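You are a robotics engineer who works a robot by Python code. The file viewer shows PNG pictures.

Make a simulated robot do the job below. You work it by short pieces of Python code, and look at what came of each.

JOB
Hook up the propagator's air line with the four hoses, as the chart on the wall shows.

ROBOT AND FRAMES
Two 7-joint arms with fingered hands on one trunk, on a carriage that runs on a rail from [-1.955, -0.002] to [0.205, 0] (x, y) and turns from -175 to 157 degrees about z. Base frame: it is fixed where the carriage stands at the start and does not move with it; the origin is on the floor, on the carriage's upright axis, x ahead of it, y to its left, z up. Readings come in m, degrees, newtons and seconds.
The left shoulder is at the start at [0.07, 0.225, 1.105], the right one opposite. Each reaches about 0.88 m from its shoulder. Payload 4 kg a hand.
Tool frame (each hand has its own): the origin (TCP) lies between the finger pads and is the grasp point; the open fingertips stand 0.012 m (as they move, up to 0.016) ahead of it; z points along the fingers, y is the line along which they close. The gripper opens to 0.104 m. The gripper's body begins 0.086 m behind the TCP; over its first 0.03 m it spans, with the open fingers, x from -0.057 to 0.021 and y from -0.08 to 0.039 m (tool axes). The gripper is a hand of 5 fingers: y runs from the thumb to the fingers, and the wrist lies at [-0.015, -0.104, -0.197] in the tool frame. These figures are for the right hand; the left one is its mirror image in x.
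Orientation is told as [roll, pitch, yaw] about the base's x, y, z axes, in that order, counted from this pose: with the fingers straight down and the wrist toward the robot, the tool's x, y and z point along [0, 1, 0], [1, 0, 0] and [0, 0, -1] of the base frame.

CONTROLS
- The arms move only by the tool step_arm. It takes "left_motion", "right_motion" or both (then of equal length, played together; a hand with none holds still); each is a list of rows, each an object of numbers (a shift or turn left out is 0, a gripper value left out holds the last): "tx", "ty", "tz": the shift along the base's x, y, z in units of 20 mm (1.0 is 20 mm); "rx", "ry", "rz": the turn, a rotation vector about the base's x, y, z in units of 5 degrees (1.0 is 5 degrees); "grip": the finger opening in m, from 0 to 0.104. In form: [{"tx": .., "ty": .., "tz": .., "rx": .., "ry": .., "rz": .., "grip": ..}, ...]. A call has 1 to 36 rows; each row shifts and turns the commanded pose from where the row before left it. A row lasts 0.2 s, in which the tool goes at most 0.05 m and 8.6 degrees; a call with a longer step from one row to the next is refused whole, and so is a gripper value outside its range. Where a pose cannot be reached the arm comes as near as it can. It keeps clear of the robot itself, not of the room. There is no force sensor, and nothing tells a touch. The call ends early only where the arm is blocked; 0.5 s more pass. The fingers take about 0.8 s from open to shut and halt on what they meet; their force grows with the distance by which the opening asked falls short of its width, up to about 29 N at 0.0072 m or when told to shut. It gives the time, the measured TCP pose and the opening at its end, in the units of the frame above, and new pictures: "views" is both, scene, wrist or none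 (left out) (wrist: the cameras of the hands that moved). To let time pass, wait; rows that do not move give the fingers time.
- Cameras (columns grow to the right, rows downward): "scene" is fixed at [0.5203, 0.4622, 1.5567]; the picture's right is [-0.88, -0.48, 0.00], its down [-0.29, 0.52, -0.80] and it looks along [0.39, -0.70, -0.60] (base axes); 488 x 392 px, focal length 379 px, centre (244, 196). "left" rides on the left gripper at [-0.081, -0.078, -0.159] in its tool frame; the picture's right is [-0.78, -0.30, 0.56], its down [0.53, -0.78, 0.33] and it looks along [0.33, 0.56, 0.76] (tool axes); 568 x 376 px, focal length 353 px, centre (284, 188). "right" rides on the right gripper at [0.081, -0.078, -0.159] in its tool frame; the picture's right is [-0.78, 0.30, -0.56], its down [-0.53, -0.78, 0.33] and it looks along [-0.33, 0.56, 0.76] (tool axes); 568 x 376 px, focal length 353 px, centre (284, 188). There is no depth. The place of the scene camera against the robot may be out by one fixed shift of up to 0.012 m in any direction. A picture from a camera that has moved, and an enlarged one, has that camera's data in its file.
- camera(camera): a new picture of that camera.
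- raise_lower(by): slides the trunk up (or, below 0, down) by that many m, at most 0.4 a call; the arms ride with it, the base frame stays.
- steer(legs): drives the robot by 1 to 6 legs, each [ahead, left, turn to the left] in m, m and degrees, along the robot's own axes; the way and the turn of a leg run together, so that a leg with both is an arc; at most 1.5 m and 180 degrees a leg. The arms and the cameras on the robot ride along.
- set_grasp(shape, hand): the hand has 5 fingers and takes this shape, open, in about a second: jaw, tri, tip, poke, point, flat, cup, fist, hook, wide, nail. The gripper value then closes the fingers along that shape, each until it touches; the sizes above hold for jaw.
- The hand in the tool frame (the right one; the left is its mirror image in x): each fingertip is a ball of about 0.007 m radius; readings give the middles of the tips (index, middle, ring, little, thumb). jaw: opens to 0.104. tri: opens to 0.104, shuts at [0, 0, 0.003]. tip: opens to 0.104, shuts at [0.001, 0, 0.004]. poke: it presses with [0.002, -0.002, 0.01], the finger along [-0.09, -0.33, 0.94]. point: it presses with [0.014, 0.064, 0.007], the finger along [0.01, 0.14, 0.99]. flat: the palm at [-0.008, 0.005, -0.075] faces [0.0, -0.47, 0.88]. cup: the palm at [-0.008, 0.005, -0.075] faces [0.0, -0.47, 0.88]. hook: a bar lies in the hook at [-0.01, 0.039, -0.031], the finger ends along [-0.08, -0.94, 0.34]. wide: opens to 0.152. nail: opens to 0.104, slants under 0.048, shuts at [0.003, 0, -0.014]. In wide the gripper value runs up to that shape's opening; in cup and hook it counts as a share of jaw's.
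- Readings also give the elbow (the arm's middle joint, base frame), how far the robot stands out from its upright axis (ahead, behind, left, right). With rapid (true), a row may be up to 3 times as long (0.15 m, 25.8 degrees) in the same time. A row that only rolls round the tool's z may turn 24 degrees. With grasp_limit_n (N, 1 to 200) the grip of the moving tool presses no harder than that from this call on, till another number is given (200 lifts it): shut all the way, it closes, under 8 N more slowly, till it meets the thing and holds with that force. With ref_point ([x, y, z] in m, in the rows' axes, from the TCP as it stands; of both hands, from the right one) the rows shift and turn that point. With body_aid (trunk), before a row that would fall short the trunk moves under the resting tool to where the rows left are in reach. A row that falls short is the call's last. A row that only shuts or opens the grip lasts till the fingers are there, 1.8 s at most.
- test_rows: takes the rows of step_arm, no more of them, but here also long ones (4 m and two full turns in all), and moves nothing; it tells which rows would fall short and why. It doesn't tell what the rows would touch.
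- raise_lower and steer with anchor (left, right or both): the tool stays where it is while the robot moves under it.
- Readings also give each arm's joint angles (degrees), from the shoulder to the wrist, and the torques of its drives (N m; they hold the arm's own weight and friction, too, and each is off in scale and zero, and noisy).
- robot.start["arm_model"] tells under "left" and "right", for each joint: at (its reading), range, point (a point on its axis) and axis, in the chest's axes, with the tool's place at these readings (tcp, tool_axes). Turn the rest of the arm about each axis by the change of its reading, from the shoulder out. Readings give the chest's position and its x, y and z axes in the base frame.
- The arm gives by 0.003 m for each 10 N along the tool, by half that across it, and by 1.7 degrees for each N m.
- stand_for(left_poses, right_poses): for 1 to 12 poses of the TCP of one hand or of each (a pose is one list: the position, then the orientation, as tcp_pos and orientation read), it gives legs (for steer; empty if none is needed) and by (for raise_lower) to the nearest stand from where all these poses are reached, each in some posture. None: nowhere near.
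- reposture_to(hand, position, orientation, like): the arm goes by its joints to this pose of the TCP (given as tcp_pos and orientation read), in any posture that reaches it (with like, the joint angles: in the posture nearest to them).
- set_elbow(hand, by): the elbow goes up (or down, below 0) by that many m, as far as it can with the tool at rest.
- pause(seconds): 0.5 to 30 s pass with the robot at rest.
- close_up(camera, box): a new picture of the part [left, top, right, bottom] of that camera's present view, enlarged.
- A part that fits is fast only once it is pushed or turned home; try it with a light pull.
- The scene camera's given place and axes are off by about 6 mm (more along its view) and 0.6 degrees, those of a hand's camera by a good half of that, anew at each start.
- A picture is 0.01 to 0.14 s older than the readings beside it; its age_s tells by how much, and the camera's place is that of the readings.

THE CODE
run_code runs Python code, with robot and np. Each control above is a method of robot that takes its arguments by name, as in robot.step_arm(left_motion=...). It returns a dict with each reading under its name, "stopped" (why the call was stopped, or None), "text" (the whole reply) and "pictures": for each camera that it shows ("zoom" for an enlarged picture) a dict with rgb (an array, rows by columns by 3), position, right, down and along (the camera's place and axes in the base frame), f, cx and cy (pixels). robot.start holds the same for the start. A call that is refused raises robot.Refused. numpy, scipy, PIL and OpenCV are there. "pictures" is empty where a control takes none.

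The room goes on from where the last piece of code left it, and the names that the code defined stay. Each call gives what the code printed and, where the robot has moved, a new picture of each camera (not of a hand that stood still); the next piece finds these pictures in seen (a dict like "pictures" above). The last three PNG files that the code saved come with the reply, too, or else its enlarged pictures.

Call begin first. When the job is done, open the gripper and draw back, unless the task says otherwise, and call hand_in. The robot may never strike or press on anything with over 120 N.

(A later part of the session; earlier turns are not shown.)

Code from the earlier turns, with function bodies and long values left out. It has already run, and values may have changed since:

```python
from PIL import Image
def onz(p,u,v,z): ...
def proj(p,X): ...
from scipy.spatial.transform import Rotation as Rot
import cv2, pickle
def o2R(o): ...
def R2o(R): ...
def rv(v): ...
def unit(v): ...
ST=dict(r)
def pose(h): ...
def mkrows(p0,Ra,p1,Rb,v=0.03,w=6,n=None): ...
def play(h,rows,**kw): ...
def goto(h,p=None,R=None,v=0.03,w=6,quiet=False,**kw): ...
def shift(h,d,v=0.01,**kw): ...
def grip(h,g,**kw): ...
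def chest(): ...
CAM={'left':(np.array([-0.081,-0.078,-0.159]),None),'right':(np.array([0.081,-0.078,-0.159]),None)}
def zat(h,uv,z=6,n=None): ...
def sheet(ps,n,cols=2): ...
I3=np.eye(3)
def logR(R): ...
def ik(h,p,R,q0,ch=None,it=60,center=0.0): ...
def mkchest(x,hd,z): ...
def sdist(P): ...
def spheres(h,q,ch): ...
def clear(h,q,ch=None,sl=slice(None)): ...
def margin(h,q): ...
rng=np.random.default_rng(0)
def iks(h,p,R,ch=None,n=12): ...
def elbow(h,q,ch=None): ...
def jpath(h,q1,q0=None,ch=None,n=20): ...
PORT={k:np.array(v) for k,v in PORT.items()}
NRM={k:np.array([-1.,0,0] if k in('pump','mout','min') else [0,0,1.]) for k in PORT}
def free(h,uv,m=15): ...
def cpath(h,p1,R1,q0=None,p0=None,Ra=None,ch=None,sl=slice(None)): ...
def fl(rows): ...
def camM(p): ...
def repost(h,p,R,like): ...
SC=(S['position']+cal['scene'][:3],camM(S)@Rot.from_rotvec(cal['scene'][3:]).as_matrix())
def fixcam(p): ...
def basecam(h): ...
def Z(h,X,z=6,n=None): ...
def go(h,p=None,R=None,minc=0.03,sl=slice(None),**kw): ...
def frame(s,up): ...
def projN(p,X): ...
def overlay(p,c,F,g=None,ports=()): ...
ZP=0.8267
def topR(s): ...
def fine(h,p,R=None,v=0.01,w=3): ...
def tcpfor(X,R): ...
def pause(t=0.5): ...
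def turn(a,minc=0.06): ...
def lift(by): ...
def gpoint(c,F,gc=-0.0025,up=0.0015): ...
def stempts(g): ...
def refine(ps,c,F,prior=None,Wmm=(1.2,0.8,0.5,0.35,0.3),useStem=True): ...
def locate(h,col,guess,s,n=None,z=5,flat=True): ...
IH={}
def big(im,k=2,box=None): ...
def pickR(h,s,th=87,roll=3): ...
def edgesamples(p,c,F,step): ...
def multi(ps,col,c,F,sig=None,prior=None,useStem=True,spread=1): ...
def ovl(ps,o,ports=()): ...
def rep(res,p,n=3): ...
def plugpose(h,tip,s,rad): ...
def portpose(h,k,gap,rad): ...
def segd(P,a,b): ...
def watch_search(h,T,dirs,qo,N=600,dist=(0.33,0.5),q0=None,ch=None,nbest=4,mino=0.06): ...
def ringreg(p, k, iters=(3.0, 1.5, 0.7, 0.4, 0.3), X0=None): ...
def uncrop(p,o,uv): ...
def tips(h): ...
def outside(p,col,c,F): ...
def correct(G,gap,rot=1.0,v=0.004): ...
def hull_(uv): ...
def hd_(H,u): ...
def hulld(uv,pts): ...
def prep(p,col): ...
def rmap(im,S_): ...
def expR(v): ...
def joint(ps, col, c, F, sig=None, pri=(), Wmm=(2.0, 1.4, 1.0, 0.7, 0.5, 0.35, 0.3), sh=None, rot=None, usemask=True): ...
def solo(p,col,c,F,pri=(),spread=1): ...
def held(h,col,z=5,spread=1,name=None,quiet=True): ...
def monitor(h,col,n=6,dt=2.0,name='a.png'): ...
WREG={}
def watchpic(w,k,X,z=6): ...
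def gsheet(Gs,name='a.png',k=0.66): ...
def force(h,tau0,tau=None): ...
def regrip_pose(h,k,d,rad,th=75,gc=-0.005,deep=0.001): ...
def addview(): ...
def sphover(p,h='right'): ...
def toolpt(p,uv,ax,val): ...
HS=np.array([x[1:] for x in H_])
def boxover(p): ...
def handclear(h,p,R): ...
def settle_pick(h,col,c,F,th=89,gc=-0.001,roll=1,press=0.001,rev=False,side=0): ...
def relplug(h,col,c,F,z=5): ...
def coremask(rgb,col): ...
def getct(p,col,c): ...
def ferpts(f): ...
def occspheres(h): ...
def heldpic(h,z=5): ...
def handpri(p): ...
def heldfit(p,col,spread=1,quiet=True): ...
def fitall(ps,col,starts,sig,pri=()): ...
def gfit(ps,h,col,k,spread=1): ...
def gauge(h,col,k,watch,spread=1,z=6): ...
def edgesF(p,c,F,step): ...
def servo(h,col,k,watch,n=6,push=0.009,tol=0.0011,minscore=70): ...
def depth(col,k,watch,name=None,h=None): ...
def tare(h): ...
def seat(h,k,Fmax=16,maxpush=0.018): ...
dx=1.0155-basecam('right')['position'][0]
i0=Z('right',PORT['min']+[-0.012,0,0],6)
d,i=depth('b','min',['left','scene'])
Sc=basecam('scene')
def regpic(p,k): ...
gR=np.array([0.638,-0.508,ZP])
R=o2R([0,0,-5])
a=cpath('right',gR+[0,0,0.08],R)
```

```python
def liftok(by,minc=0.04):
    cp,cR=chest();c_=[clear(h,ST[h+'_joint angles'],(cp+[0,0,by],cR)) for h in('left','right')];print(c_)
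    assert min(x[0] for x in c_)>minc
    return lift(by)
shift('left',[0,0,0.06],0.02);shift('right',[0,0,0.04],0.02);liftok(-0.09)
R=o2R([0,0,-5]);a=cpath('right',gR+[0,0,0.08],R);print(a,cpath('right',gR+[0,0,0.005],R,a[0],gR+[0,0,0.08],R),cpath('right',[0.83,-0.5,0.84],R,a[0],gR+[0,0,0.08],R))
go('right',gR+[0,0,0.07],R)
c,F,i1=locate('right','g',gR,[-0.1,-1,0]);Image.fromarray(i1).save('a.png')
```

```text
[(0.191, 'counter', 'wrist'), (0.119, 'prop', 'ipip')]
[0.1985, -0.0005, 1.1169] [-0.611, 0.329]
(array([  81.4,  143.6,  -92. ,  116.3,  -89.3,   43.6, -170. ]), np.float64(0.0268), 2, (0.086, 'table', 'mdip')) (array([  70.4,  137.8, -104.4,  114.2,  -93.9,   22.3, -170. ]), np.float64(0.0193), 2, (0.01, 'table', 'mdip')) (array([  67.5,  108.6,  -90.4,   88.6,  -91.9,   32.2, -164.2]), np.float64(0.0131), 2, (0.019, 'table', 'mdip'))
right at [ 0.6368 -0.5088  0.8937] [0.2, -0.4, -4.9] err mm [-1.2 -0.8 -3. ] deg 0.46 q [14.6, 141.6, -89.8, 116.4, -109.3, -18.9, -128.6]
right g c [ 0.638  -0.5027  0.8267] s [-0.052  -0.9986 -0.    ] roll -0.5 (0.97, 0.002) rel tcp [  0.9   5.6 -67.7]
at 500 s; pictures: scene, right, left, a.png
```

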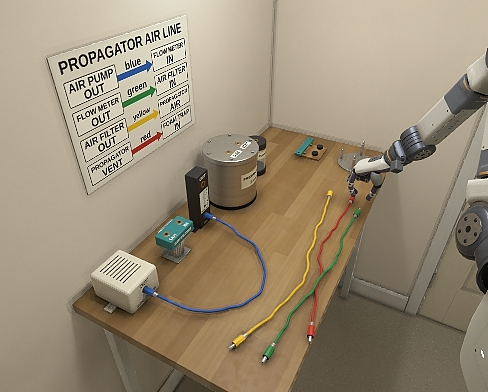

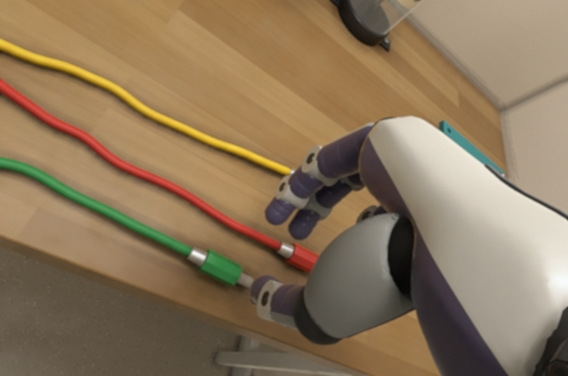

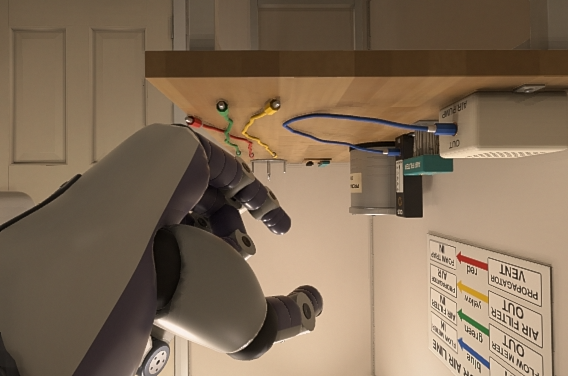

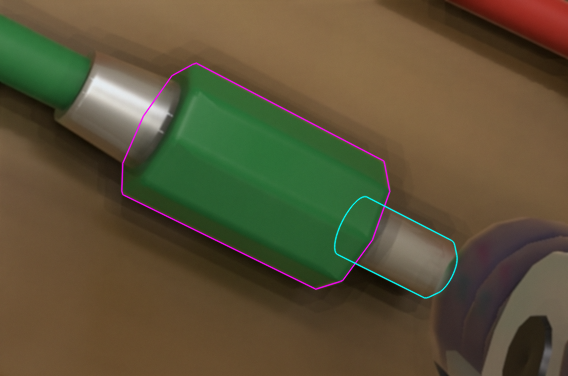

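```python
Rg=pickR('right',-F[:,0],90,1);pg=tcpfor(c,Rg);Rp=o2R([0,0,12]);pp=np.array([0.835,-0.455,0.8335])
def testpath(h,wps):
    p0,Ra=pose(h);rows=[]
    for p1,R1 in wps:rows+=mkrows(p0,Ra,p1,R1,0.05,12);p0,Ra=np.array(p1),R1
    t=robot.test_rows(**{h+'_motion':fl(rows)})['text'];ok=t.startswith('every row is in reach')
    q=np.array(ST[h+'_joint angles']);p0,Ra=pose(h);out=[]
    for p1,R1 in wps:a=cpath(h,p1,R1,q,p0,Ra,sl=slice(2,None));q=a[0];p0,Ra=np.array(p1),R1;out.append(a)
    print('reach',ok,'' if ok else t[:700])
    for a in out:print('   ',*a)
    return ok,min(a[3][0] for a in out)
ok,cl=testpath('right',[(pg,Rg),(pg+[0.02,0.01,0.08],Rg),(pp+[0,0,0.08],Rp),(pp,Rp)]);assert ok and cl>0.008
grip('right',0.027);goto('right',pg+[0,0,0.02],Rg,v=0.015)
o=settle_pick('right','g',c,F,th=90,gc=0,rev=True,side=-0.001)
grip('right',0.0,grasp_limit_n=15);shift('right',[0,0,0.015],0.006);print(tips('right'))
goto('right',pg+[0.02,0.01,0.08],Rg,v=0.02);goto('right',pp+[0,0,0.08],Rp,v=0.025);goto('right',pp+[0,0,0.012],Rp,v=0.02);print(tips('right'))
```

```text
reach True 
    [  37.6  133.2  -98.8  115.  -103.6   -5.  -148. ] 0.0014 10 (0.014, 'table', 'tip')
    [  12.4  143.3  -85.   117.2 -111.   -18.1 -125. ] 0.0015 4 (0.04, 'table', 'tip')
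    [ -21.   137.   -55.7   91.  -123.4  -30.5 -100.1] 0.0015 5 (0.065, 'prop', 'mpip')
    [ -23.   125.3  -49.5   89.  -121.   -22.3 -109.7] 0.0015 14 (0.017, 'table', 'tip')
opening 0.0278 [[0.0084, 0.0213, 0.0036], [-0.0096, 0.0214, 0.0044], [-0.0246, -0.0069, -0.0557], [-0.036, -0.0088, -0.0614], [-0.0001, -0.0226, 0.0032]]
right at [ 0.637  -0.5008  0.852 ] [-0.2, -0.6, -2.9] err mm [-1.   1.9  1.8] deg 0.45 q [26.2, 135.6, -94.0, 116.2, -102.8, -11.3, -143.6]
 plug [ 0.638  -0.503   0.8275] [-0.057 -0.998  0.011] [149.7] err [ 0.4  1.8 21.2] deg [-0.2  0.4  0.3]
 plug [ 0.6371 -0.5026  0.8274] [-0.082 -0.995  0.062] [186.4] err [1.6 0.  5.4] deg [0. 0. 0.]
 plug [ 0.6369 -0.502   0.8274] [-0.084 -0.995  0.062] [184.5] err [-0.3 -0.2  2.3] deg [0. 0. 0.]
opening 0.0058 [[0.0081, 0.0075, 0.0041], [-0.0077, 0.0095, 0.0039], [-0.0249, -0.0069, -0.0606], [-0.0358, -0.0079, -0.0663], [-0.0007, -0.0159, 0.0031]]
(0.006, [[8.1, 7.5, 4.1], [-8.6, 9.4, 3.5], [-0.7, -15.9, 3.1]])
right at [ 0.6602 -0.4911  0.9102] [0.0, -1.0, -3.0] err mm [ 2.2  1.6 -0. ] deg 0.02 q [10.8, 143.1, -84.6, 116.8, -109.5, -19.2, -125.7]
right at [ 0.8333 -0.4562  0.9129] [0.2, 0.0, 12.1] err mm [-1.7 -1.2 -0.6] deg 0.22 q [-21.3, 136.9, -56.1, 90.7, -122.9, -31.3, -100.4]
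right at [ 0.8338 -0.4542  0.8453] [0.2, 0.0, 12.1] err mm [-1.2  0.8 -0.2] deg 0.22 q [-22.1, 126.8, -50.7, 89.4, -121.7, -23.4, -108.0]
(0.006, [[8.1, 7.5, 4.1], [-8.6, 9.4, 3.5], [-0.7, -15.9, 3.1]])
at 511 s; pictures: scene, right, 814_zoom.png, 816_zoom.png, 818_zoom.png
```

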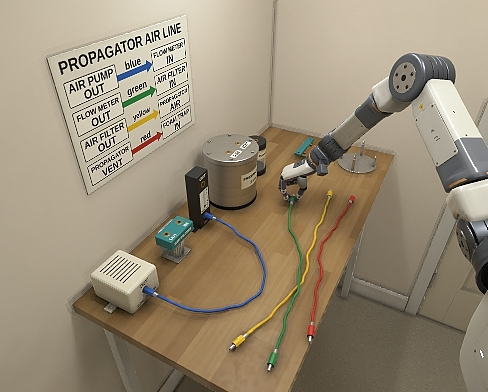

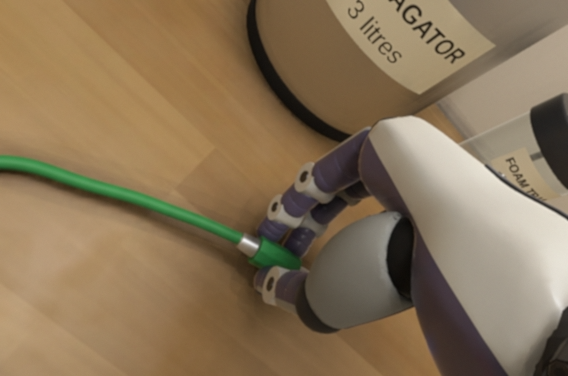

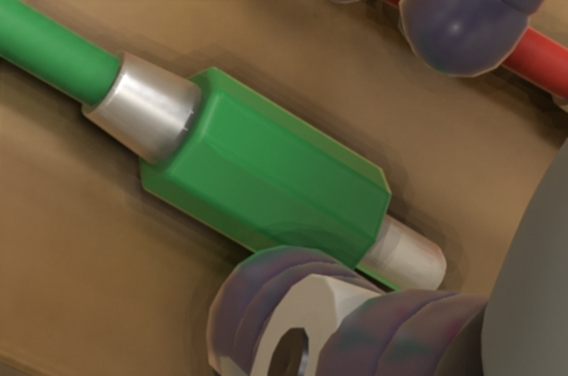

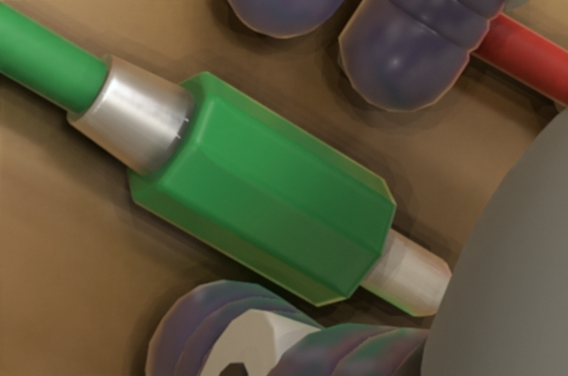

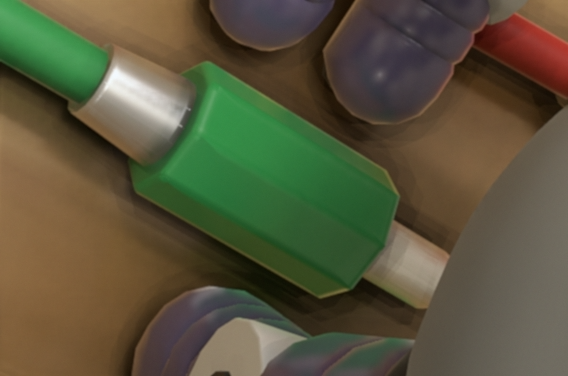

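```python
fine('right',pp+[0,0,0.001],Rp,v=0.006);grip('right',0.03,grasp_limit_n=200);pause(0.5);shift('right',[0,0,0.04],0.01);shift('right',[-0.05,0.05,0.12],0.03)
c,F,i1=locate('scene','g',onz(basecam('scene'),272,358,ZP),[-0.15,1,0]);gL,FgL=c,F
def vrad(al):return np.array([-np.cos(np.radians(al)),-np.sin(np.radians(al)),0])
for al in(-50,-35,-20,0,15):
    p1,R1=regrip_pose('right','fin',0.007,vrad(al),85,-0.001,-0.002);print(al,handclear('right',p1,R1),'cam',p1+R1@HS[22,:3])
Rg=pickR('right',F[:,0],85,1)
for hd in(15,25,35):
  for zc in(1.12,1.2):
    ch=mkchest(0.2,hd,zc);print('--',hd,zc)
    for q in iks('right',tcpfor(c,Rg),Rg,ch,12)[:3]:print('  pick',np.round(q),round(margin('right',q)),np.round(elbow('right',q,ch),2))
    p1,R1=regrip_pose('right','fin',0.007,vrad(-25),85,-0.001,-0.002)
    for q in iks('right',p1,R1,ch,12)[:3]:print('  fin',np.round(q),round(margin('right',q)),np.round(elbow('right',q,ch),2),clear('right',q,ch,slice(23,None)))
```

```text
right fine err mm [ 1.6 -1.2  0.3] deg [ 0.1 -0.1  0.1]
opening 0.0311 [[0.0093, 0.0223, 0.0045], [-0.0093, 0.0221, 0.004], [-0.0249, -0.0059, -0.0558], [-0.037, -0.0076, -0.0629], [0.0, -0.0234, 0.0034]]
scene g c [0.6597 0.053  0.8267] s [-0.1209  0.9927 -0.0002] roll -6.4 (0.71, 0.071) rel tcp 
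-50 [(3, 'filter', 'idip'), (20, 'table', 'cam'), (43, 'pump', 'imcp')] cam [ 0.8376 -0.0466  0.8611]
-35 [(3, 'filter', 'idip'), (20, 'table', 'cam'), (56, 'pump', 'imcp')] cam [ 0.8219 -0.0968  0.8611]
-20 [(3, 'filter', 'idip'), (20, 'table', 'cam'), (64, 'meter', 'tip')] cam [ 0.8199 -0.1494  0.8611]
0 [(3, 'filter', 'idip'), (20, 'table', 'cam'), (54, 'meter', 'tip')] cam [ 0.8383 -0.2169  0.8611]
15 [(3, 'filter', 'idip'), (20, 'table', 'cam'), (42, 'meter', 'tprox')] cam [ 0.8668 -0.2612  0.8611]
-- 15 1.12
  pick [  86.   34. -106.  128. -142.   85.  -68.] 16 [ 0.65 -0.29  1.1 ]
  pick [  11.   -4.  -27.  128.  -16. -105.   29.] 10 [ 0.4  -0.15  0.79]
  pick [  34.   24.  -52.  128.   11. -107.   68.] 8 [ 0.54 -0.27  0.87]
  fin [ 41.  41. -42.  89. -16. -36. -18.] 55 [ 0.56 -0.36  0.93] (0.05, 'table', 'upper')
  fin [ 52.  47. -62.  89. -20. -39.   0.] 55 [ 0.58 -0.38  0.98] (0.087, 'table', 'fore')
  fin [ 28.  12.  -2.  89.   3. -31. -78.] 35 [ 0.51 -0.22  0.84] (-0.001, 'table', 'fore')
-- 15 1.2
  pick [  2.  -1. -27. 122. -17. -89.  32.] 22 [ 0.35 -0.18  0.86]
  pick [ 18.  21. -47. 122.  -2. -94.  60.] 21 [ 0.46 -0.27  0.9 ]
  pick [  60.   35.  -93.  122. -160.   87.  -79.] 4 [ 0.62 -0.31  1.06]
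  fin [ 38.  39. -49.  81. -35. -31.   3.] 62 [ 0.55 -0.35  0.99] (0.089, 'table', 'fore')
  fin [ 61.  46. -87.  81. -35. -43.  29.] 60 [ 0.6  -0.37  1.08] (0.09, 'table', 'wrist')
  fin [ 24.  11.  -3.  81.  -0. -19. -75.] 34 [ 0.49 -0.22  0.9 ] (0.045, 'table', 'fore')
-- 25 1.12
  pick [   4.   -9.  -14.  136.  -23. -104.   19.] 8 [ 0.37 -0.1   0.79]
  pick [  39.   41.  -58.  136.   20. -106.   85.] 8 [ 0.61 -0.29  0.92]
  pick [   9.    8.  -23.  136.  -11. -109.   38.] 6 [ 0.44 -0.18  0.79]
  fin [ 18.  34.  -4.  98.  -5. -34. -50.] 46 [ 0.54 -0.3   0.86] (0.004, 'table', 'fore')
  fin [ 34.  59. -43.  98. -20. -40.  -1.] 46 [ 0.59 -0.38  0.97] (0.086, 'table', 'fore')
  fin [ 59.  66. -77.  98. -22. -45.  18.] 46 [ 0.61 -0.39  1.04] (0.09, 'table', 'wrist')
-- 25 1.2
  pick [ -6.  -5. -14. 129. -20. -88.  25.] 15 [ 0.33 -0.15  0.86]
  pick [ 22.  38. -53. 129.   5. -95.  78.] 15 [ 0.55 -0.3   0.95]
  pick [ 58.  46. -93. 129.  18. -89. 107.] 15 [ 0.65 -0.3   1.07]
  fin [ 20.  46. -27.  90. -33. -31.  -3.] 54 [ 0.55 -0.35  0.98] (0.087, 'table', 'fore')
  fin [ 14.  21.   4.  90.  -5. -21. -63.] 44 [ 0.5  -0.25  0.9 ] (0.041, 'table', 'fore')
  fin [  17.    7.   19.   90.   19.  -23. -105.] 30 [ 0.49 -0.17  0.88] (0.034, 'table', 'fore')
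-- 35 1.12
  fin [  3.  67. -12. 104. -21. -41.   2.] 40 [ 0.59 -0.38  0.99] (0.088, 'table', 'fore')
  fin [  1.  53.   2. 104. -13. -36. -22.] 40 [ 0.56 -0.35  0.91] (0.037, 'table', 'upper')
  fin [  2.  41.  11. 104.  -5. -34. -43.] 40 [ 0.54 -0.31  0.87] (0.01, 'table', 'fore')
-- 35 1.2
  pick [  69.   57. -109.  135. -162.   88.  -59.] 2 [ 0.7  -0.26  1.12]
  pick [-12. -21.   4. 135. -23. -81.   9.] 2 [ 0.28 -0.07  0.88]
  fin [  5.  63. -23.  96. -38. -39.  18.] 48 [ 0.59 -0.37  1.04] (0.09, 'table', 'wrist')
  fin [ 29.  74. -58.  96. -38. -48.  34.] 48 [ 0.62 -0.37  1.11] (0.09, 'table', 'wrist')
  fin [  3.  25.  17.  96.  -2. -22. -61.] 48 [ 0.5  -0.25  0.9 ] (0.04, 'table', 'fore')
at 517 s; pictures: scene, right, 832_zoom.png, 833_zoom.png
```

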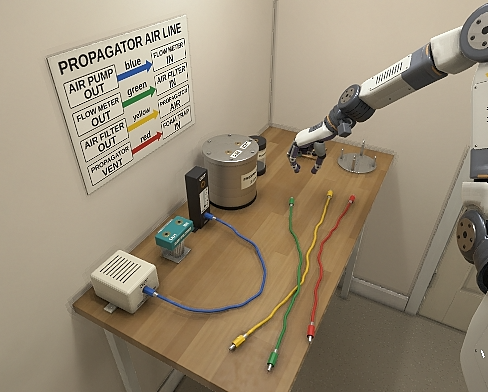

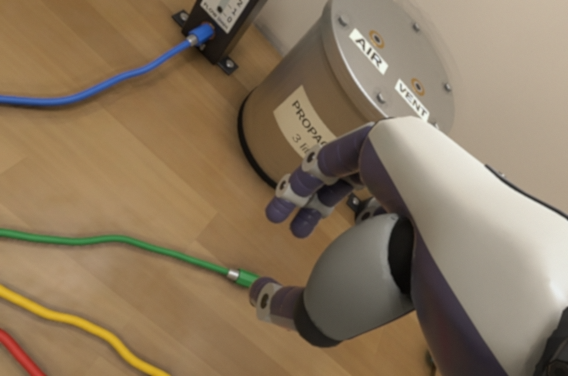

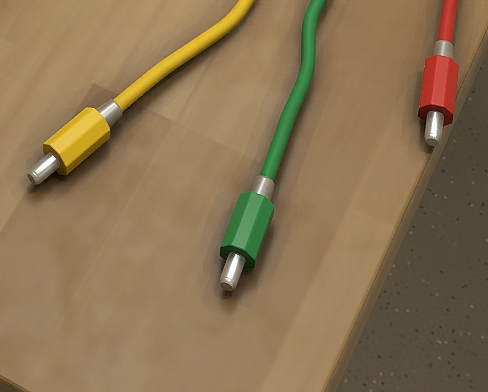

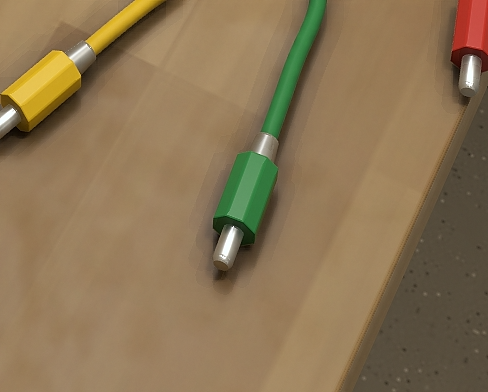

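```python
liftok(0.09);go('left',pose('left')[0]+[-0.03,0.12,0.0]);turn(-17)
qh,e=ik('right',tcpfor(gL,Rg)+[0.06,-0.1,0.14],Rg,[55,40,-75,110,15,-85,80],center=0.0);print(qh,e,elbow('right',qh),ST['right_joint angles'],jpath('right',qh))
def armdist(qr=None,ql=None):
    ch=chest();A,ra,_=spheres('right',ST['right_joint angles'] if qr is None else qr,ch);B,rb,_=spheres('left',ST['left_joint angles'] if ql is None else ql,ch)
    return round(float((np.linalg.norm(A[:,None]-B[None],axis=2)-ra[:,None]-rb[None]).min()),3)
print(armdist(qh))
```

```text
[(0.232, 'counter', 'cam'), (0.153, 'prop', 'mdip')]
[0.1999, -0.0014, 1.2067] [-0.701, 0.239]
left at [0.721  0.4592 1.0667] [121.9, 51.4, -117.1] err mm [-0.4  1.3  0.2] deg 0.14 q [65.1, 29.0, -39.6, 36.5, -54.3, 102.2, -57.3]
sweep (0.138, 'counter', 'cam', 'left', np.float64(0.0))
[0.1974, -0.0015, 8.8] [0.1992, 0.0007, 1.2061]
[ 61.0686  44.8578 -65.3891 125.5677  39.7698 -89.0193  73.8608] 2.857829943436766e-06 [ 0.5617 -0.4001  1.0908] [1.0, 146.6, -57.4, 106.0, -153.4, -23.6, -74.7] ((0.093, 'prop', 'idip'), array([ 0.644 , -0.5557,  0.9631]), array([ 0.8348, -0.0473,  1.1654]))
0.309
at 521 s; pictures: scene, right, left
```

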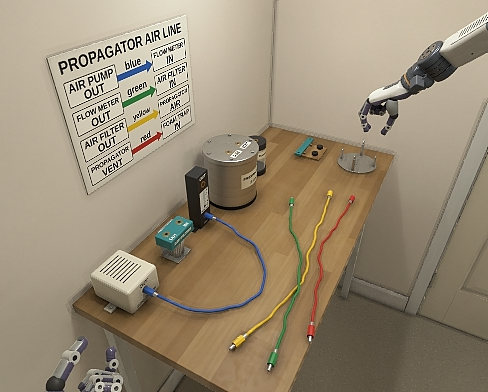

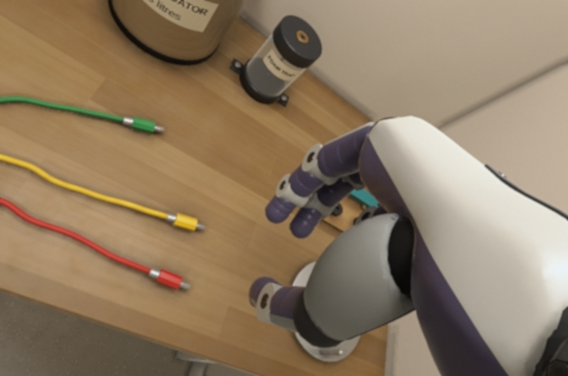

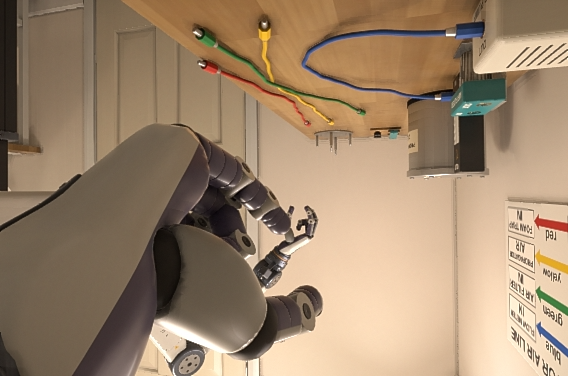

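```python
ph_=tcpfor(gL,Rg)+[0.06,-0.12,0.18];qh,e=ik('right',ph_,Rg,qh);print(jpath('right',qh))
repost('right',ph_,Rg,qh)
AL=-25
pf,Rf=regrip_pose('right','fin',0.0,vrad(AL),85,-0.001,-0.002)
pg=tcpfor(gL,Rg)
Rm=Rot.from_rotvec(logR(Rf@Rg.T)*0.5).as_matrix()@Rg
ok,cl=testpath('right',[(pg+[0,0,0.02],Rg),(pg,Rg),(pg+[0.01,-0.01,0.06],Rg),(np.array([0.85,-0.06,0.99]),Rm),(pf+[0,0,0.06],Rf),(pf,Rf)])
qo=ik('right',pf,Rf,[55,35,-75,75,-35,-35,20])[0]
W_=watch_search('left',PORT['fin']+NRM['fin']*0.005,[[-0.1,0.93,0.33],[-0.25,0.9,0.3]],qo,1200,dist=(0.35,0.55))
```

```text
((0.104, 'prop', 'idip'), array([ 0.644 , -0.5557,  1.0022]), array([ 0.8347, -0.0673,  1.1956]))
right repost [0.7186, -0.0677, 1.0095] [4.9, -1.2, 7.0] [62.3, 47.0, -59.2, 127.7, 45.0, -92.6, 70.7]
reach True 
    [ 52.7  27.6 -82.5 118.4  18.2 -89.7  88.3] 0.0 16 (0.034, 'table', 'tip')
    [ 50.9  27.6 -83.5 116.4  16.  -87.3  88.4] 0.0 27 (0.014, 'table', 'tip')
    [ 56.5  29.4 -79.  121.4  23.8 -92.4  86.2] 0.0 23 (0.044, 'table', 'tip')
    [ 78.3  37.8 -90.7 110.1  15.9 -80.2  44.3] 0.0 22 (0.084, 'table', 'tip')
    [ 73.5  39.8 -94.8  81.4 -24.  -41.8  24. ] 0.0 36 (0.067, 'meter', 'tip')
    [ 65.5  36.6 -91.6  74.6 -34.4 -40.2  30.3] 0.0 54 (0.01, 'filter', 'ipip')
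2.66 [ 65.   3. -51.  25. -50.  70.  12.] [0.9261 0.048  0.9467] [  71.   -9. -129.] dir [-0.47  0.88 -0.02] 0.39 0.087 (0.063, 'pump', 'tip') path (np.float64(0.0), 16, (0.063, 'pump', 'tip'))
at 526 s; pictures: scene, right
```

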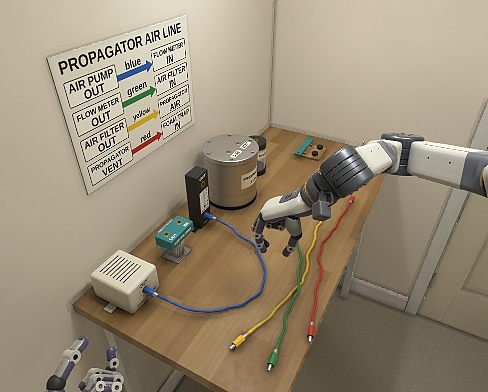

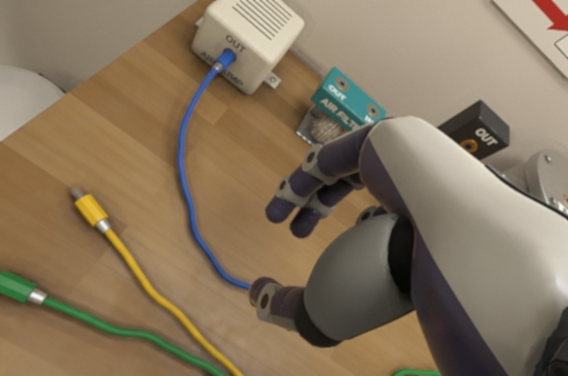

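```python
def watch_search(h,T,dirs,qo,N=600,dist=(0.33,0.5),q0=None,ch=None,nbest=4,mino=0.06,sd=(0.13,0.13,0.13),occm=0.0,minc=0.06):
    ch=ch if ch is not None else chest();oh='left' if h=='right' else 'right';Po,ro,_=spheres(oh,qo,ch);q0=np.array(ST[h+'_joint angles'] if q0 is None else q0);out=[]
    c,Rc=CAM[h];why={}
    def no(s):why[s]=why.get(s,0)+1
    for i in range(N):
        d0=unit(dirs[rng.integers(len(dirs))]);d=unit(d0+rng.normal(0,1,3)*sd);D=rng.uniform(*dist);cp=T+d*D
        if (segd(Po,T,cp)-ro).min()<occm:no('occ');continue
        L=T+np.linspace(0.02,D,25)[:,None]*d
        if min(v.min() for v in sdist(L).values())<0.002:no('occ2');continue
        uv=(rng.uniform(330,520),rng.uniform(40,330))
        if h=='right':uv=(568-uv[0],uv[1])
        if not free(h,uv,25):continue
        b=unit([(uv[0]-284)/352.6,(uv[1]-188)/352.6,1]);ax=np.cross(b,-d);M=Rot.from_rotvec(-d*rng.uniform(0,6.28)).as_matrix()@Rot.from_rotvec(unit(ax)*np.arccos(b@-d)).as_matrix()
        R=M@Rc.T;p=cp-R@c
        q,e=ik(h,p,R,q0,ch,it=40,center=0.1)
        if e>5e-4 or margin(h,q)<12:no('ik');continue
        cl=clear(h,q,ch)
        if cl[0]<minc:no('clear');continue
        P,rr,_=spheres(h,q,ch);P=np.r_[P,p[None]];rr=np.r_[rr,0.02];dd=(np.linalg.norm(P[:,None]-Po[None],axis=2)-rr[:,None]-ro[None]).min()
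        if dd<mino or (segd(P,T+[0,0,0.03],SC[0])-rr).min()<0.02:no('arm/scene');continue
        out.append((np.abs(q-q0).max()/100+np.arccos(d@d0)*3+D*2,q,p,R,d,D,round(dd,3),cl))
    out.sort(key=lambda x:x[0]);print(why)
    for x in out[:nbest]:print(round(x[0],2),np.round(x[1]),x[2],np.round(R2o(x[3])),'dir',np.round(x[4],2),round(x[5],2),x[6],x[7],'path',cpath(h,x[2],x[3],ch=ch)[1:])
    return out
AL=-5;pf,Rf=regrip_pose('right','fin',-0.004,vrad(AL),85,-0.001,-0.002)
qo=ik('right',pf,Rf,[55,35,-75,75,-35,-35,20])[0];print(qo)
W_=watch_search('left',PORT['fin']+NRM['fin']*0.004,[[-0.3,0.93,0.19]],qo,2500,dist=(0.35,0.55),sd=(0.12,0.05,0.025),occm=-0.001)
```

```text
[ 41.8244  35.9749 -46.5836  71.6644 -70.8113   1.4637  35.6122]
{'ik': 1476, 'clear': 240, 'arm/scene': 11}
1.09 [ 61.  10. -46.  46. -52.  71. -36.] [0.8953 0.0458 1.0594] [ 114.   35. -132.] dir [-0.3   0.93  0.2 ] 0.38 0.13 (0.154, 'pump', 'cam') path (np.float64(0.0), 17, (0.154, 'pump', 'cam'))
1.1 [ 67.   8. -56.  42. -62.  72. -24.] [0.8971 0.0216 0.9981] [  90.   40. -148.] dir [-0.31  0.93  0.19] 0.37 0.093 (0.12, 'pump', 'idip') path (np.float64(0.0), 17, (0.12, 'pump', 'idip'))
1.15 [ 65.   6. -56.  36. -64.  78. -49.] [0.8783 0.0294 0.9696] [  99.   54. -153.] dir [-0.26  0.95  0.16] 0.36 0.104 (0.101, 'table', 'iprox') path (np.float64(0.0), 16, (0.101, 'table', 'iprox'))
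1.15 [ 59.  13. -48.  52. -58.  69. -44.] [0.8794 0.0394 1.0338] [ 118.   49. -131.] dir [-0.3   0.93  0.21] 0.38 0.121 (0.148, 'pump', 'ipip') path (np.float64(0.0), 17, (0.148, 'pump', 'ipip'))
at 526 s; pictures: none, as the robot has not moved
```

```python
AL=-13;pf,Rf=regrip_pose('right','fin',0.0,vrad(AL),85,-0.001,-0.002)
Rm=Rot.from_rotvec(logR(Rf@Rg.T)*0.6).as_matrix()@Rg;pm=np.array([0.84,-0.12,0.99])
def pathqs(h,wps):
    q=np.array(ST[h+'_joint angles']);p0,Ra=pose(h);out=[]
    for p1,R1 in wps:
        a=logR(R1@Ra.T)
        for t in np.linspace(0,1,9)[1:]:q,e=ik(h,p0+(np.array(p1)-p0)*t,expR(a*t)@Ra,q,center=0.02);out.append(q)
        p0,Ra=np.array(p1),R1
    return out
wps=[(pg+[0,0,0.02],Rg),(pg,Rg),(pg+[0.01,-0.01,0.06],Rg),(pm,Rm),(pf+[0,0,0.06],Rf),(pf,Rf)];testpath('right',wps);QS=pathqs('right',wps)
good=[]
for x in W_:
    if x[5]<0.42:continue
    dmin=min(armdist(q,x[1]) for q in QS[::2])
    if dmin>0.07:good.append((x[0],dmin,x))
for g_ in good[:5]:x=g_[2];print(round(g_[0],2),g_[1],np.round(x[1]),x[2],np.round(x[4],2),x[5],x[7])
x=good[0][2];go('left',x[2],x[3]);p=regpic(watchpic('left','fin',PORT['fin']),'fin');print(p['reg']);Image.fromarray(overlay(p,None,None,ports=['fin'])).save('a.png')
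```

```text
reach True 
    [ 52.7  27.6 -82.5 118.4  18.2 -89.7  88.3] 0.0 16 (0.034, 'table', 'tip')
    [ 50.9  27.6 -83.5 116.4  16.  -87.3  88.4] 0.0 27 (0.014, 'table', 'tip')
    [ 56.5  29.4 -79.  121.4  23.8 -92.4  86.2] 0.0 23 (0.044, 'table', 'tip')
    [ 73.4  53.2 -91.1 119.7   3.1 -66.   36.9] 0.0 22 (0.082, 'table', 'tip')
    [ 67.3  44.6 -85.2  80.8 -35.8 -23.6  27.9] 0.0 29 (0.06, 'meter', 'tip')
    [ 57.   40.5 -77.2  73.9 -52.  -21.2  36.7] 0.0 64 (0.01, 'filter', 'ipip')
1.2 0.09 [ 55.  18. -44.  54. -54.  76. -57.] [0.8516 0.0914 1.0318] [-0.29  0.94  0.17] 0.4275988281288686 (0.138, 'table', 'imcp')
1.22 0.096 [ 65.  15. -54.  45. -60.  82. -49.] [0.8605 0.0861 1.0035] [-0.25  0.95  0.2 ] 0.42232280087148727 (0.131, 'table', 'imcp')
1.24 0.103 [ 54.  23. -47.  56. -59.  79. -72.] [0.8223 0.1247 0.993 ] [-0.28  0.94  0.17] 0.46052418028357767 (0.11, 'table', 'imcp')
1.24 0.119 [ 60.  18. -45.  50. -53.  77. -40.] [0.8757 0.1108 1.0564] [-0.27  0.94  0.19] 0.44935954692744384 (0.17, 'pump', 'ipip')
1.27 0.074 [ 55.  20. -47.  62. -61.  68. -53.] [0.8512 0.0734 1.0239] [-0.31  0.93  0.21] 0.4225814200400909 (0.136, 'table', 'imcp')
left at [0.8509 0.0926 1.0347] [132.9, 51.5, -123.1] err mm [-0.7  1.2  2.9] deg 0.26 q [54.4, 16.8, -41.2, 54.0, -57.3, 76.8, -56.2]
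(array([ 0.51, -0.09]), 0.17, 0.3, -0.02)
at 528 s; pictures: scene, left, a.png
```

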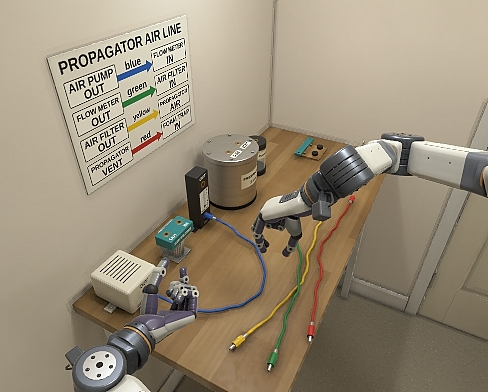

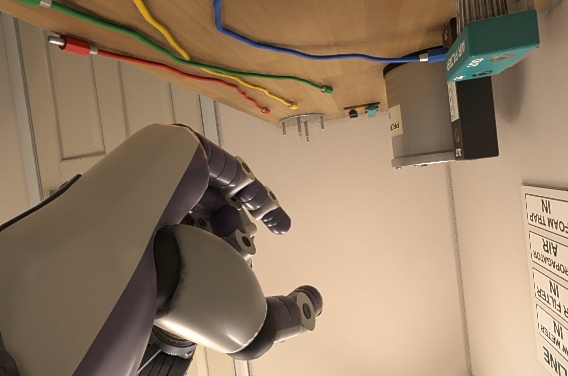

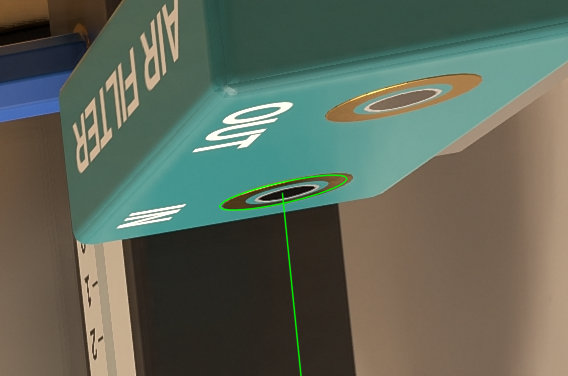

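```python
def ringreg2(p,k,rng_=4):
    X0=PORT[k];n=NRM[k];e1=np.array([0,1.,0]);e2=np.cross(n,e1);t=np.linspace(0,2*np.pi,90,endpoint=False);E=np.cos(t)[:,None]*e1+np.sin(t)[:,None]*e2
    a=np.asarray(p['rgb']).astype(np.float32)+6;org=cv2.GaussianBlur((a[...,0]-a[...,2])/(a[...,0]+a[...,2]),(0,0),0.6);sc=p['f']/((X0-p['position'])@p['along'])/1000
    ub=projN(p,np.concatenate([X0+r_*E for r_ in(0.0065,0.0075,0.0085,0.009)]))-.5;uo=projN(p,np.concatenate([X0+r_*E for r_ in(0.0102,0.011,0.0053)]))-.5
    def score(D):return rmap(org,ub[None]+D[:,None]).mean(1)-rmap(org,uo[None]+D[:,None]).mean(1)
    g=np.arange(-rng_*sc,rng_*sc,0.7);D=np.stack(np.meshgrid(g,g),-1).reshape(-1,2);s=D[score(D).argmax()]
    g=np.arange(-1.5,1.51,0.1);D=s+np.stack(np.meshgrid(g,g),-1).reshape(-1,2);v=score(D);s=D[v.argmax()]
    q=dict(p);q['position']=p['position']-(s[0]*p['right']+s[1]*p['down'])/sc/1000;q['reg']=(np.round(s/sc,2),round(float(v.max()),2),1,0);return q
WT={}
def gradim(p):
    g=cv2.GaussianBlur(np.log(np.asarray(p['rgb']).astype(np.float32)+15),(0,0),1.0)
    return np.minimum(np.sqrt((cv2.Sobel(g,cv2.CV_32F,1,0)**2+cv2.Sobel(g,cv2.CV_32F,0,1)**2).sum(2)),1.0)
def setwatch(w,k,up=0.012,z=6):
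    uv=proj(basecam(w),PORT[k]+NRM[k]*up);p=ringreg2(fixcam(zat(w,uv,z)),k);H,W=p['rgb'].shape[:2]
    U,Vv=np.meshgrid(np.arange(W)+.5,np.arange(H)+.5);d=p['along']+((U-p['cx'])/p['f'])[...,None]*p['right']+((Vv-p['cy'])/p['f'])[...,None]*p['down']
    n=NRM[k];z0=(PORT[k]-p['position'])@p['along'];X=p['position']+d*z0-PORT[k];ax=unit(n-p['along']*(n@p['along']))
    m=(X@ax<0.002) if n[2]>0.5 else (X@ax<-0.004)
    m[:16]=0;m[-16:]=0;m[:,:16]=0;m[:,-16:]=0
    WT[(w,k)]=dict(p=p,uv=uv,z=z,g=gradim(p),m=m.astype(np.float32));print('watch',w,k,p['reg'],m.mean().round(2))
    im=overlay(p,None,None,ports=[k]);im[~m]=(im[~m]*0.75).astype(np.uint8);return im
_watchpic=watchpic;_regpic=regpic
def watchpic(w,k,X,z=6):
    if (w,k) not in WT:return _watchpic(w,k,X,z)
    T=WT[(w,k)];p=fixcam(zat(w,T['uv'],T['z']));p['tmpl']=True;return p
def regpic(p,k):
    if not p.get('tmpl'):return _regpic(p,k)
    T=WT[(p['cam'],k)];r0=T['p'];B=15;m=T['m'][B:-B,B:-B];t=T['g'][B:-B,B:-B];t=(t-(t*m).sum()/m.sum())*m;g=gradim(p)
    num=cv2.matchTemplate(g,t,cv2.TM_CCORR);s1=cv2.matchTemplate(g,m,cv2.TM_CCORR);s2=cv2.matchTemplate(g*g,m,cv2.TM_CCORR);R_=num/np.sqrt(np.maximum(s2-s1*s1/m.sum(),1e-6)*(t*t).sum())
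    j,i=np.unravel_index(R_.argmax(),R_.shape);ok=0<i<2*B and 0<j<2*B and R_.max()>0.45;s=np.array([i-B,j-B],float)
    if ok:s+=[0.5*(R_[j,i-1]-R_[j,i+1])/(R_[j,i-1]-2*R_[j,i]+R_[j,i+1]),0.5*(R_[j-1,i]-R_[j+1,i])/(R_[j-1,i]-2*R_[j,i]+R_[j+1,i])]
    else:s*=0
    sc=r0['f']/((PORT[k]-r0['position'])@r0['along'])/1000
    p.update(position=r0['position']-(s[0]*r0['right']+s[1]*r0['down'])/sc/1000,right=r0['right'],down=r0['down'],along=r0['along'],ok=bool(ok),reg=(0,np.round(s/sc,1).tolist(),round(float(R_.max()),2),0));return p
i1=setwatch('left','fin')
go('right',pg+[0,0,0.04],Rg,minc=0.02)
p=regpic(watchpic('left','fin',None),'fin');print(p['reg'])
c,F,i2=locate('right','g',gL,FgL[:,0]);sheet([i1,overlay(p,None,None,ports=['fin']),i2],'a.png')
```

```text
watch left fin (array([ 0.64, -0.13]), 0.43, 1, 0) 0.29
right at [0.6606 0.052  0.8726] [5.4, -1.0, 7.1] err mm [ 1.  -0.7  2.4] deg 0.43 q [51.6, 27.2, -77.5, 120.5, 19.4, -93.1, 85.2]
(0, [-0.2, 0.5], 0.95, 0)
right g c [0.6605 0.0524 0.8267] s [-0.1136  0.9935 -0.0001] roll 0.6 (0.94, 0.002) rel tcp [  0.3   0.3 -45.7]
at 530 s; pictures: scene, right, a.png
```

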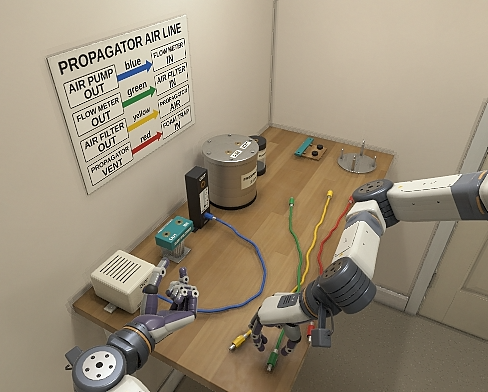

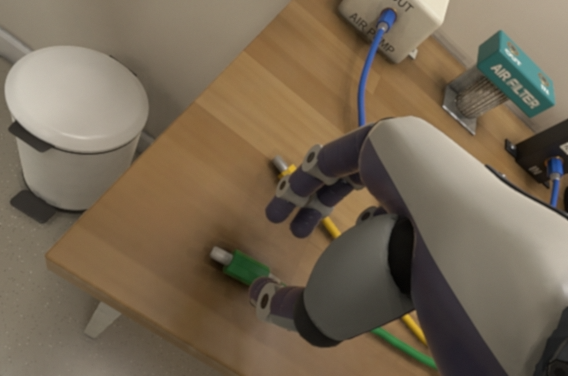

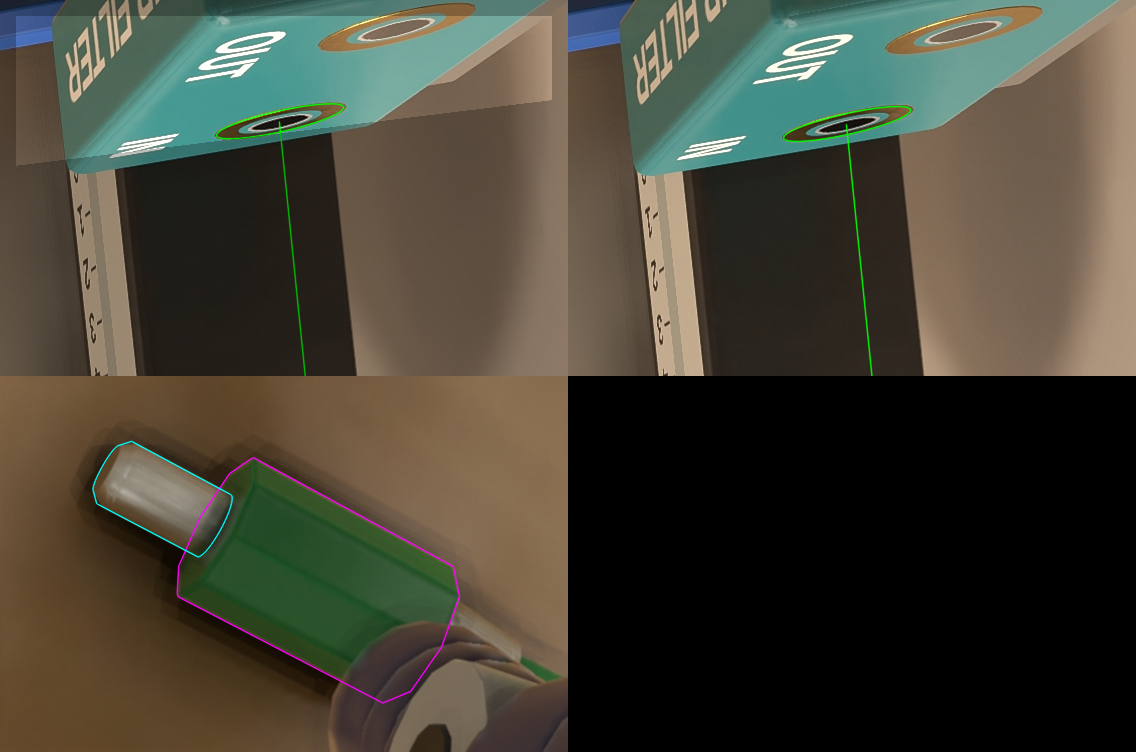

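```python
def correct(G,gap,rot=1.0,v=0.004):
    h=G['h'];n=NRM[G['k']];tp,R=pose(h);cT,FT=IH[h];r_=R@(cT+FT[:,0]*0.026)
    for f in(1,0.6,0.3,0):
        dR=rv(G['ang']*rot*f);d=-G['lat']+n*(gap-G['gap'])+r_-dR@r_;hc=handclear(h,tp+d,dR@R)
        bad=[x for x in hc if (x[2] in('cam','brk','wrist','neck','flange') and x[0]<9) or x[0]<-4]
        if not bad:break
    else:raise RuntimeError(str(hc))
    if f<1:print('turn cut to',f,hc)
    return play(h,mkrows(np.zeros(3),I3,d,dR,v,1.5))
def carry(h,wps,v=0.025,w=8):
    for p1,R1 in wps:
        r=goto(h,p1,R1,v=v,w=w,quiet=True);cl=clear(h,ST[h+'_joint angles'],sl=slice(19,None));print(' ',ST[h+'_tcp_pos'],np.round(ST[h+'_joint angles']),cl,tips(h))
        if r['stopped'] or cl[0]<0.012 or np.linalg.norm(pose(h)[0]-p1)>0.008:raise RuntimeError('carry')
def grab(h,col,c,F,th=85,gc=-0.001,**kw):
    Rg=pickR(h,F[:,0],th,1);grip(h,0.029);go(h,tcpfor(gpoint(c,F,gc,0.02),Rg),Rg,v=0.012,w=4,minc=0.005)
    o=settle_pick(h,col,c,F,th=th,gc=gc,**kw)
    grip(h,0.0,grasp_limit_n=15);shift(h,[0,0,0.014],0.005)
    sx=1 if h=='right' else -1;IH[h]=(np.array([0.0005*sx,0,0.0055]),frame([sx,0,0.07],[0,0,-1]));return held(h,col)
ps,o=grab('right','g',c,F);i0=ovl(ps,o);assert o[3][0]>60
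DELTA={}
p1,R1=portpose('right','fin',0.06,vrad(AL))
carry('right',[(pg+[0.01,-0.01,0.06],Rg),(pm,Rm),(p1,R1)])
ps,o=held('right','g');p1,R1=portpose('right','fin',0.02,vrad(AL));print(handclear('right',p1,R1),handclear('right',*portpose('right','fin',-0.007,vrad(AL))))
assert handclear('right',p1,R1)[0][0]>10
goto('right',p1,R1,v=0.015,w=4)
G=gauge('right','g','fin',['left','scene']);gsheet([G],k=1)
```

```text
opening 0.0289 [[0.0093, 0.0223, 0.0045], [-0.0084, 0.0217, 0.0039], [-0.0258, -0.0066, -0.0564], [-0.0374, -0.0082, -0.0616], [0.0003, -0.022, 0.0031]]
right at [0.6613 0.0541 0.8483] [4.8, -0.6, 6.5] err mm [ 0.8  3.  -1.9] deg 0.45 q [49.7, 26.9, -78.8, 117.8, 17.0, -91.1, 85.3]
 plug [0.6602 0.0543 0.8274] [-0.097  0.995 -0.022] [155.1] err [ 1.4  0.7 17.7] deg [-0.3  0.3  0.9]
 plug [0.6593 0.0539 0.8273] [-0.105  0.994 -0.019] [208.3] err [-0.8 -0.2  6.2] deg [0. 0. 0.]
 plug [0.6603 0.0533 0.8273] [-0.119  0.993  0.015] [207.7] err [0.3 0.7 1.5] deg [0. 0. 0.]
opening 0.0104 [[0.0089, 0.0123, 0.0037], [-0.0097, 0.0127, 0.0046], [-0.0247, -0.0069, -0.0575], [-0.0361, -0.0081, -0.0638], [0.0005, -0.0128, 0.003]]
  c [-0.4  0.8  6. ] s [ 0.991 -0.065  0.114] tip [25.3 -0.9  9. ] [-0.  0.] [138.9]
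  [0.6679, 0.0415, 0.8901] [ 53.  29. -75. 122.  22. -94.  83.] (0.139, 'table', 'upper') (0.0092, [[8.4, 10.6, 4.5], [-8.9, 13.3, 2.5], [0.5, -11.7, 3.3]])
  [0.841, -0.1197, 0.99] [ 72.  53. -89. 120.   4. -66.  36.] (0.17, 'table', 'cam') (0.0092, [[8.4, 10.6, 4.5], [-8.9, 13.3, 2.5], [0.5, -11.7, 3.3]])
  [1.0144, -0.131, 0.9952] [ 70.  45. -89.  81. -40. -25.  38.] (0.084, 'table', 'cam') (0.0108, [[8.1, 11.5, 3.9], [-7.3, 11.8, 3.3], [0.8, -12.7, 2.8]])
  c [-0.2  0.7  6.2] s [0.998 0.048 0.052] tip [25.8  1.9  7.6] [-0. -0.] [149.6]
[(26, 'filter', 'ipip'), (43, 'table', 'cam'), (60, 'meter', 'tip')] [(-1, 'filter', 'ipip'), (16, 'table', 'cam'), (60, 'meter', 'tip')]
right at [ 1.0148 -0.1298  0.9583] [-87.2, 2.6, 76.8] err mm [0.4 0.4 0.5] deg 0.39 q [65.8, 42.4, -89.3, 77.0, -47.0, -26.3, 36.6]
  c [-1.   0.5  6.6] s [ 1.    -0.003  0.   ] tip [25.   0.4  6.6] [-0.  0.] [144.4]
t 543.9 gap 23.7 lat [ 0.11 -1.16  0.  ] turn [ 2.1 -3.2  0. ] shifts [ 0.   0.   0.  -0.  -0.6 -2.6] [10.7, -14.9, 140.6] reg [([-0.5, 0.8], 0.94), (1, 1)] in hand [-1.4  1.   7.5] [ 1. -0.  0.] 0.8
at 545 s; pictures: scene, right, a.png
```

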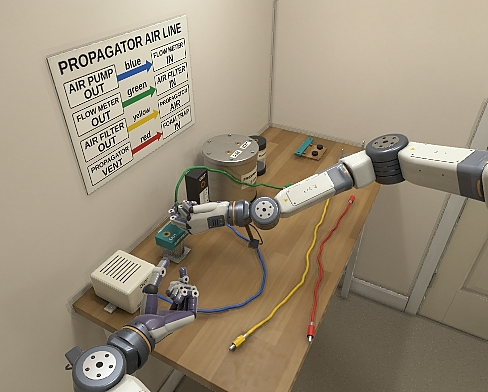

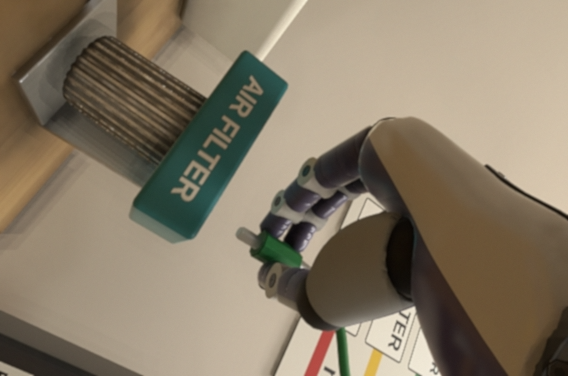

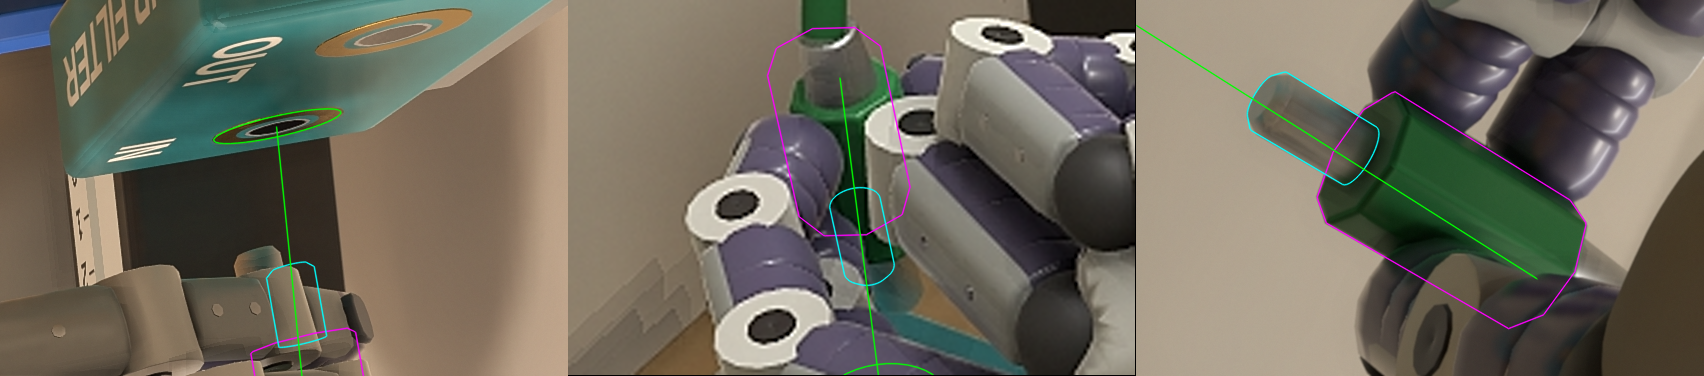

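```python
def occover(p,S_):
    im=np.array(p['rgb']).astype(np.uint8).copy()
    for s_ in S_[:10]:
        u=proj(p,s_[:3]);r_=s_[3]*p['f']/((s_[:3]-p['position'])@p['along']);cv2.circle(im,(int(u[0]),int(u[1])),int(r_),(255,255,0),1,cv2.LINE_AA)
    return im
oc=occspheres('right');tp,R=pose('right');cw=tp+R@np.array([-0.001,0.0005,0.0066]);Fw=R@IH['right'][1]
pa=Z('left',cw,4);pb=Z('scene',cw,6)
sheet([overlay(dict(pa,rgb=occover(pa,oc)),cw,Fw,ports=['fin']),pa,overlay(dict(pb,rgb=occover(pb,oc)),cw,Fw,ports=['fin']),pb],'a.png');print(tp,tips('right'),G['c'],cw,G['ps'][-1]['TP'])
```

```text
[ 1.0148 -0.1298  0.9583] (0.0099, [[8.3, 11.7, 3.7], [-7.3, 11.8, 3.3], [-0.4, -12.5, 3.2]]) [ 1.0222 -0.1311  0.9613] [ 1.0214 -0.1308  0.959 ] [ 1.0144 -0.1286  0.9584]
at 549 s; pictures: a.png
```

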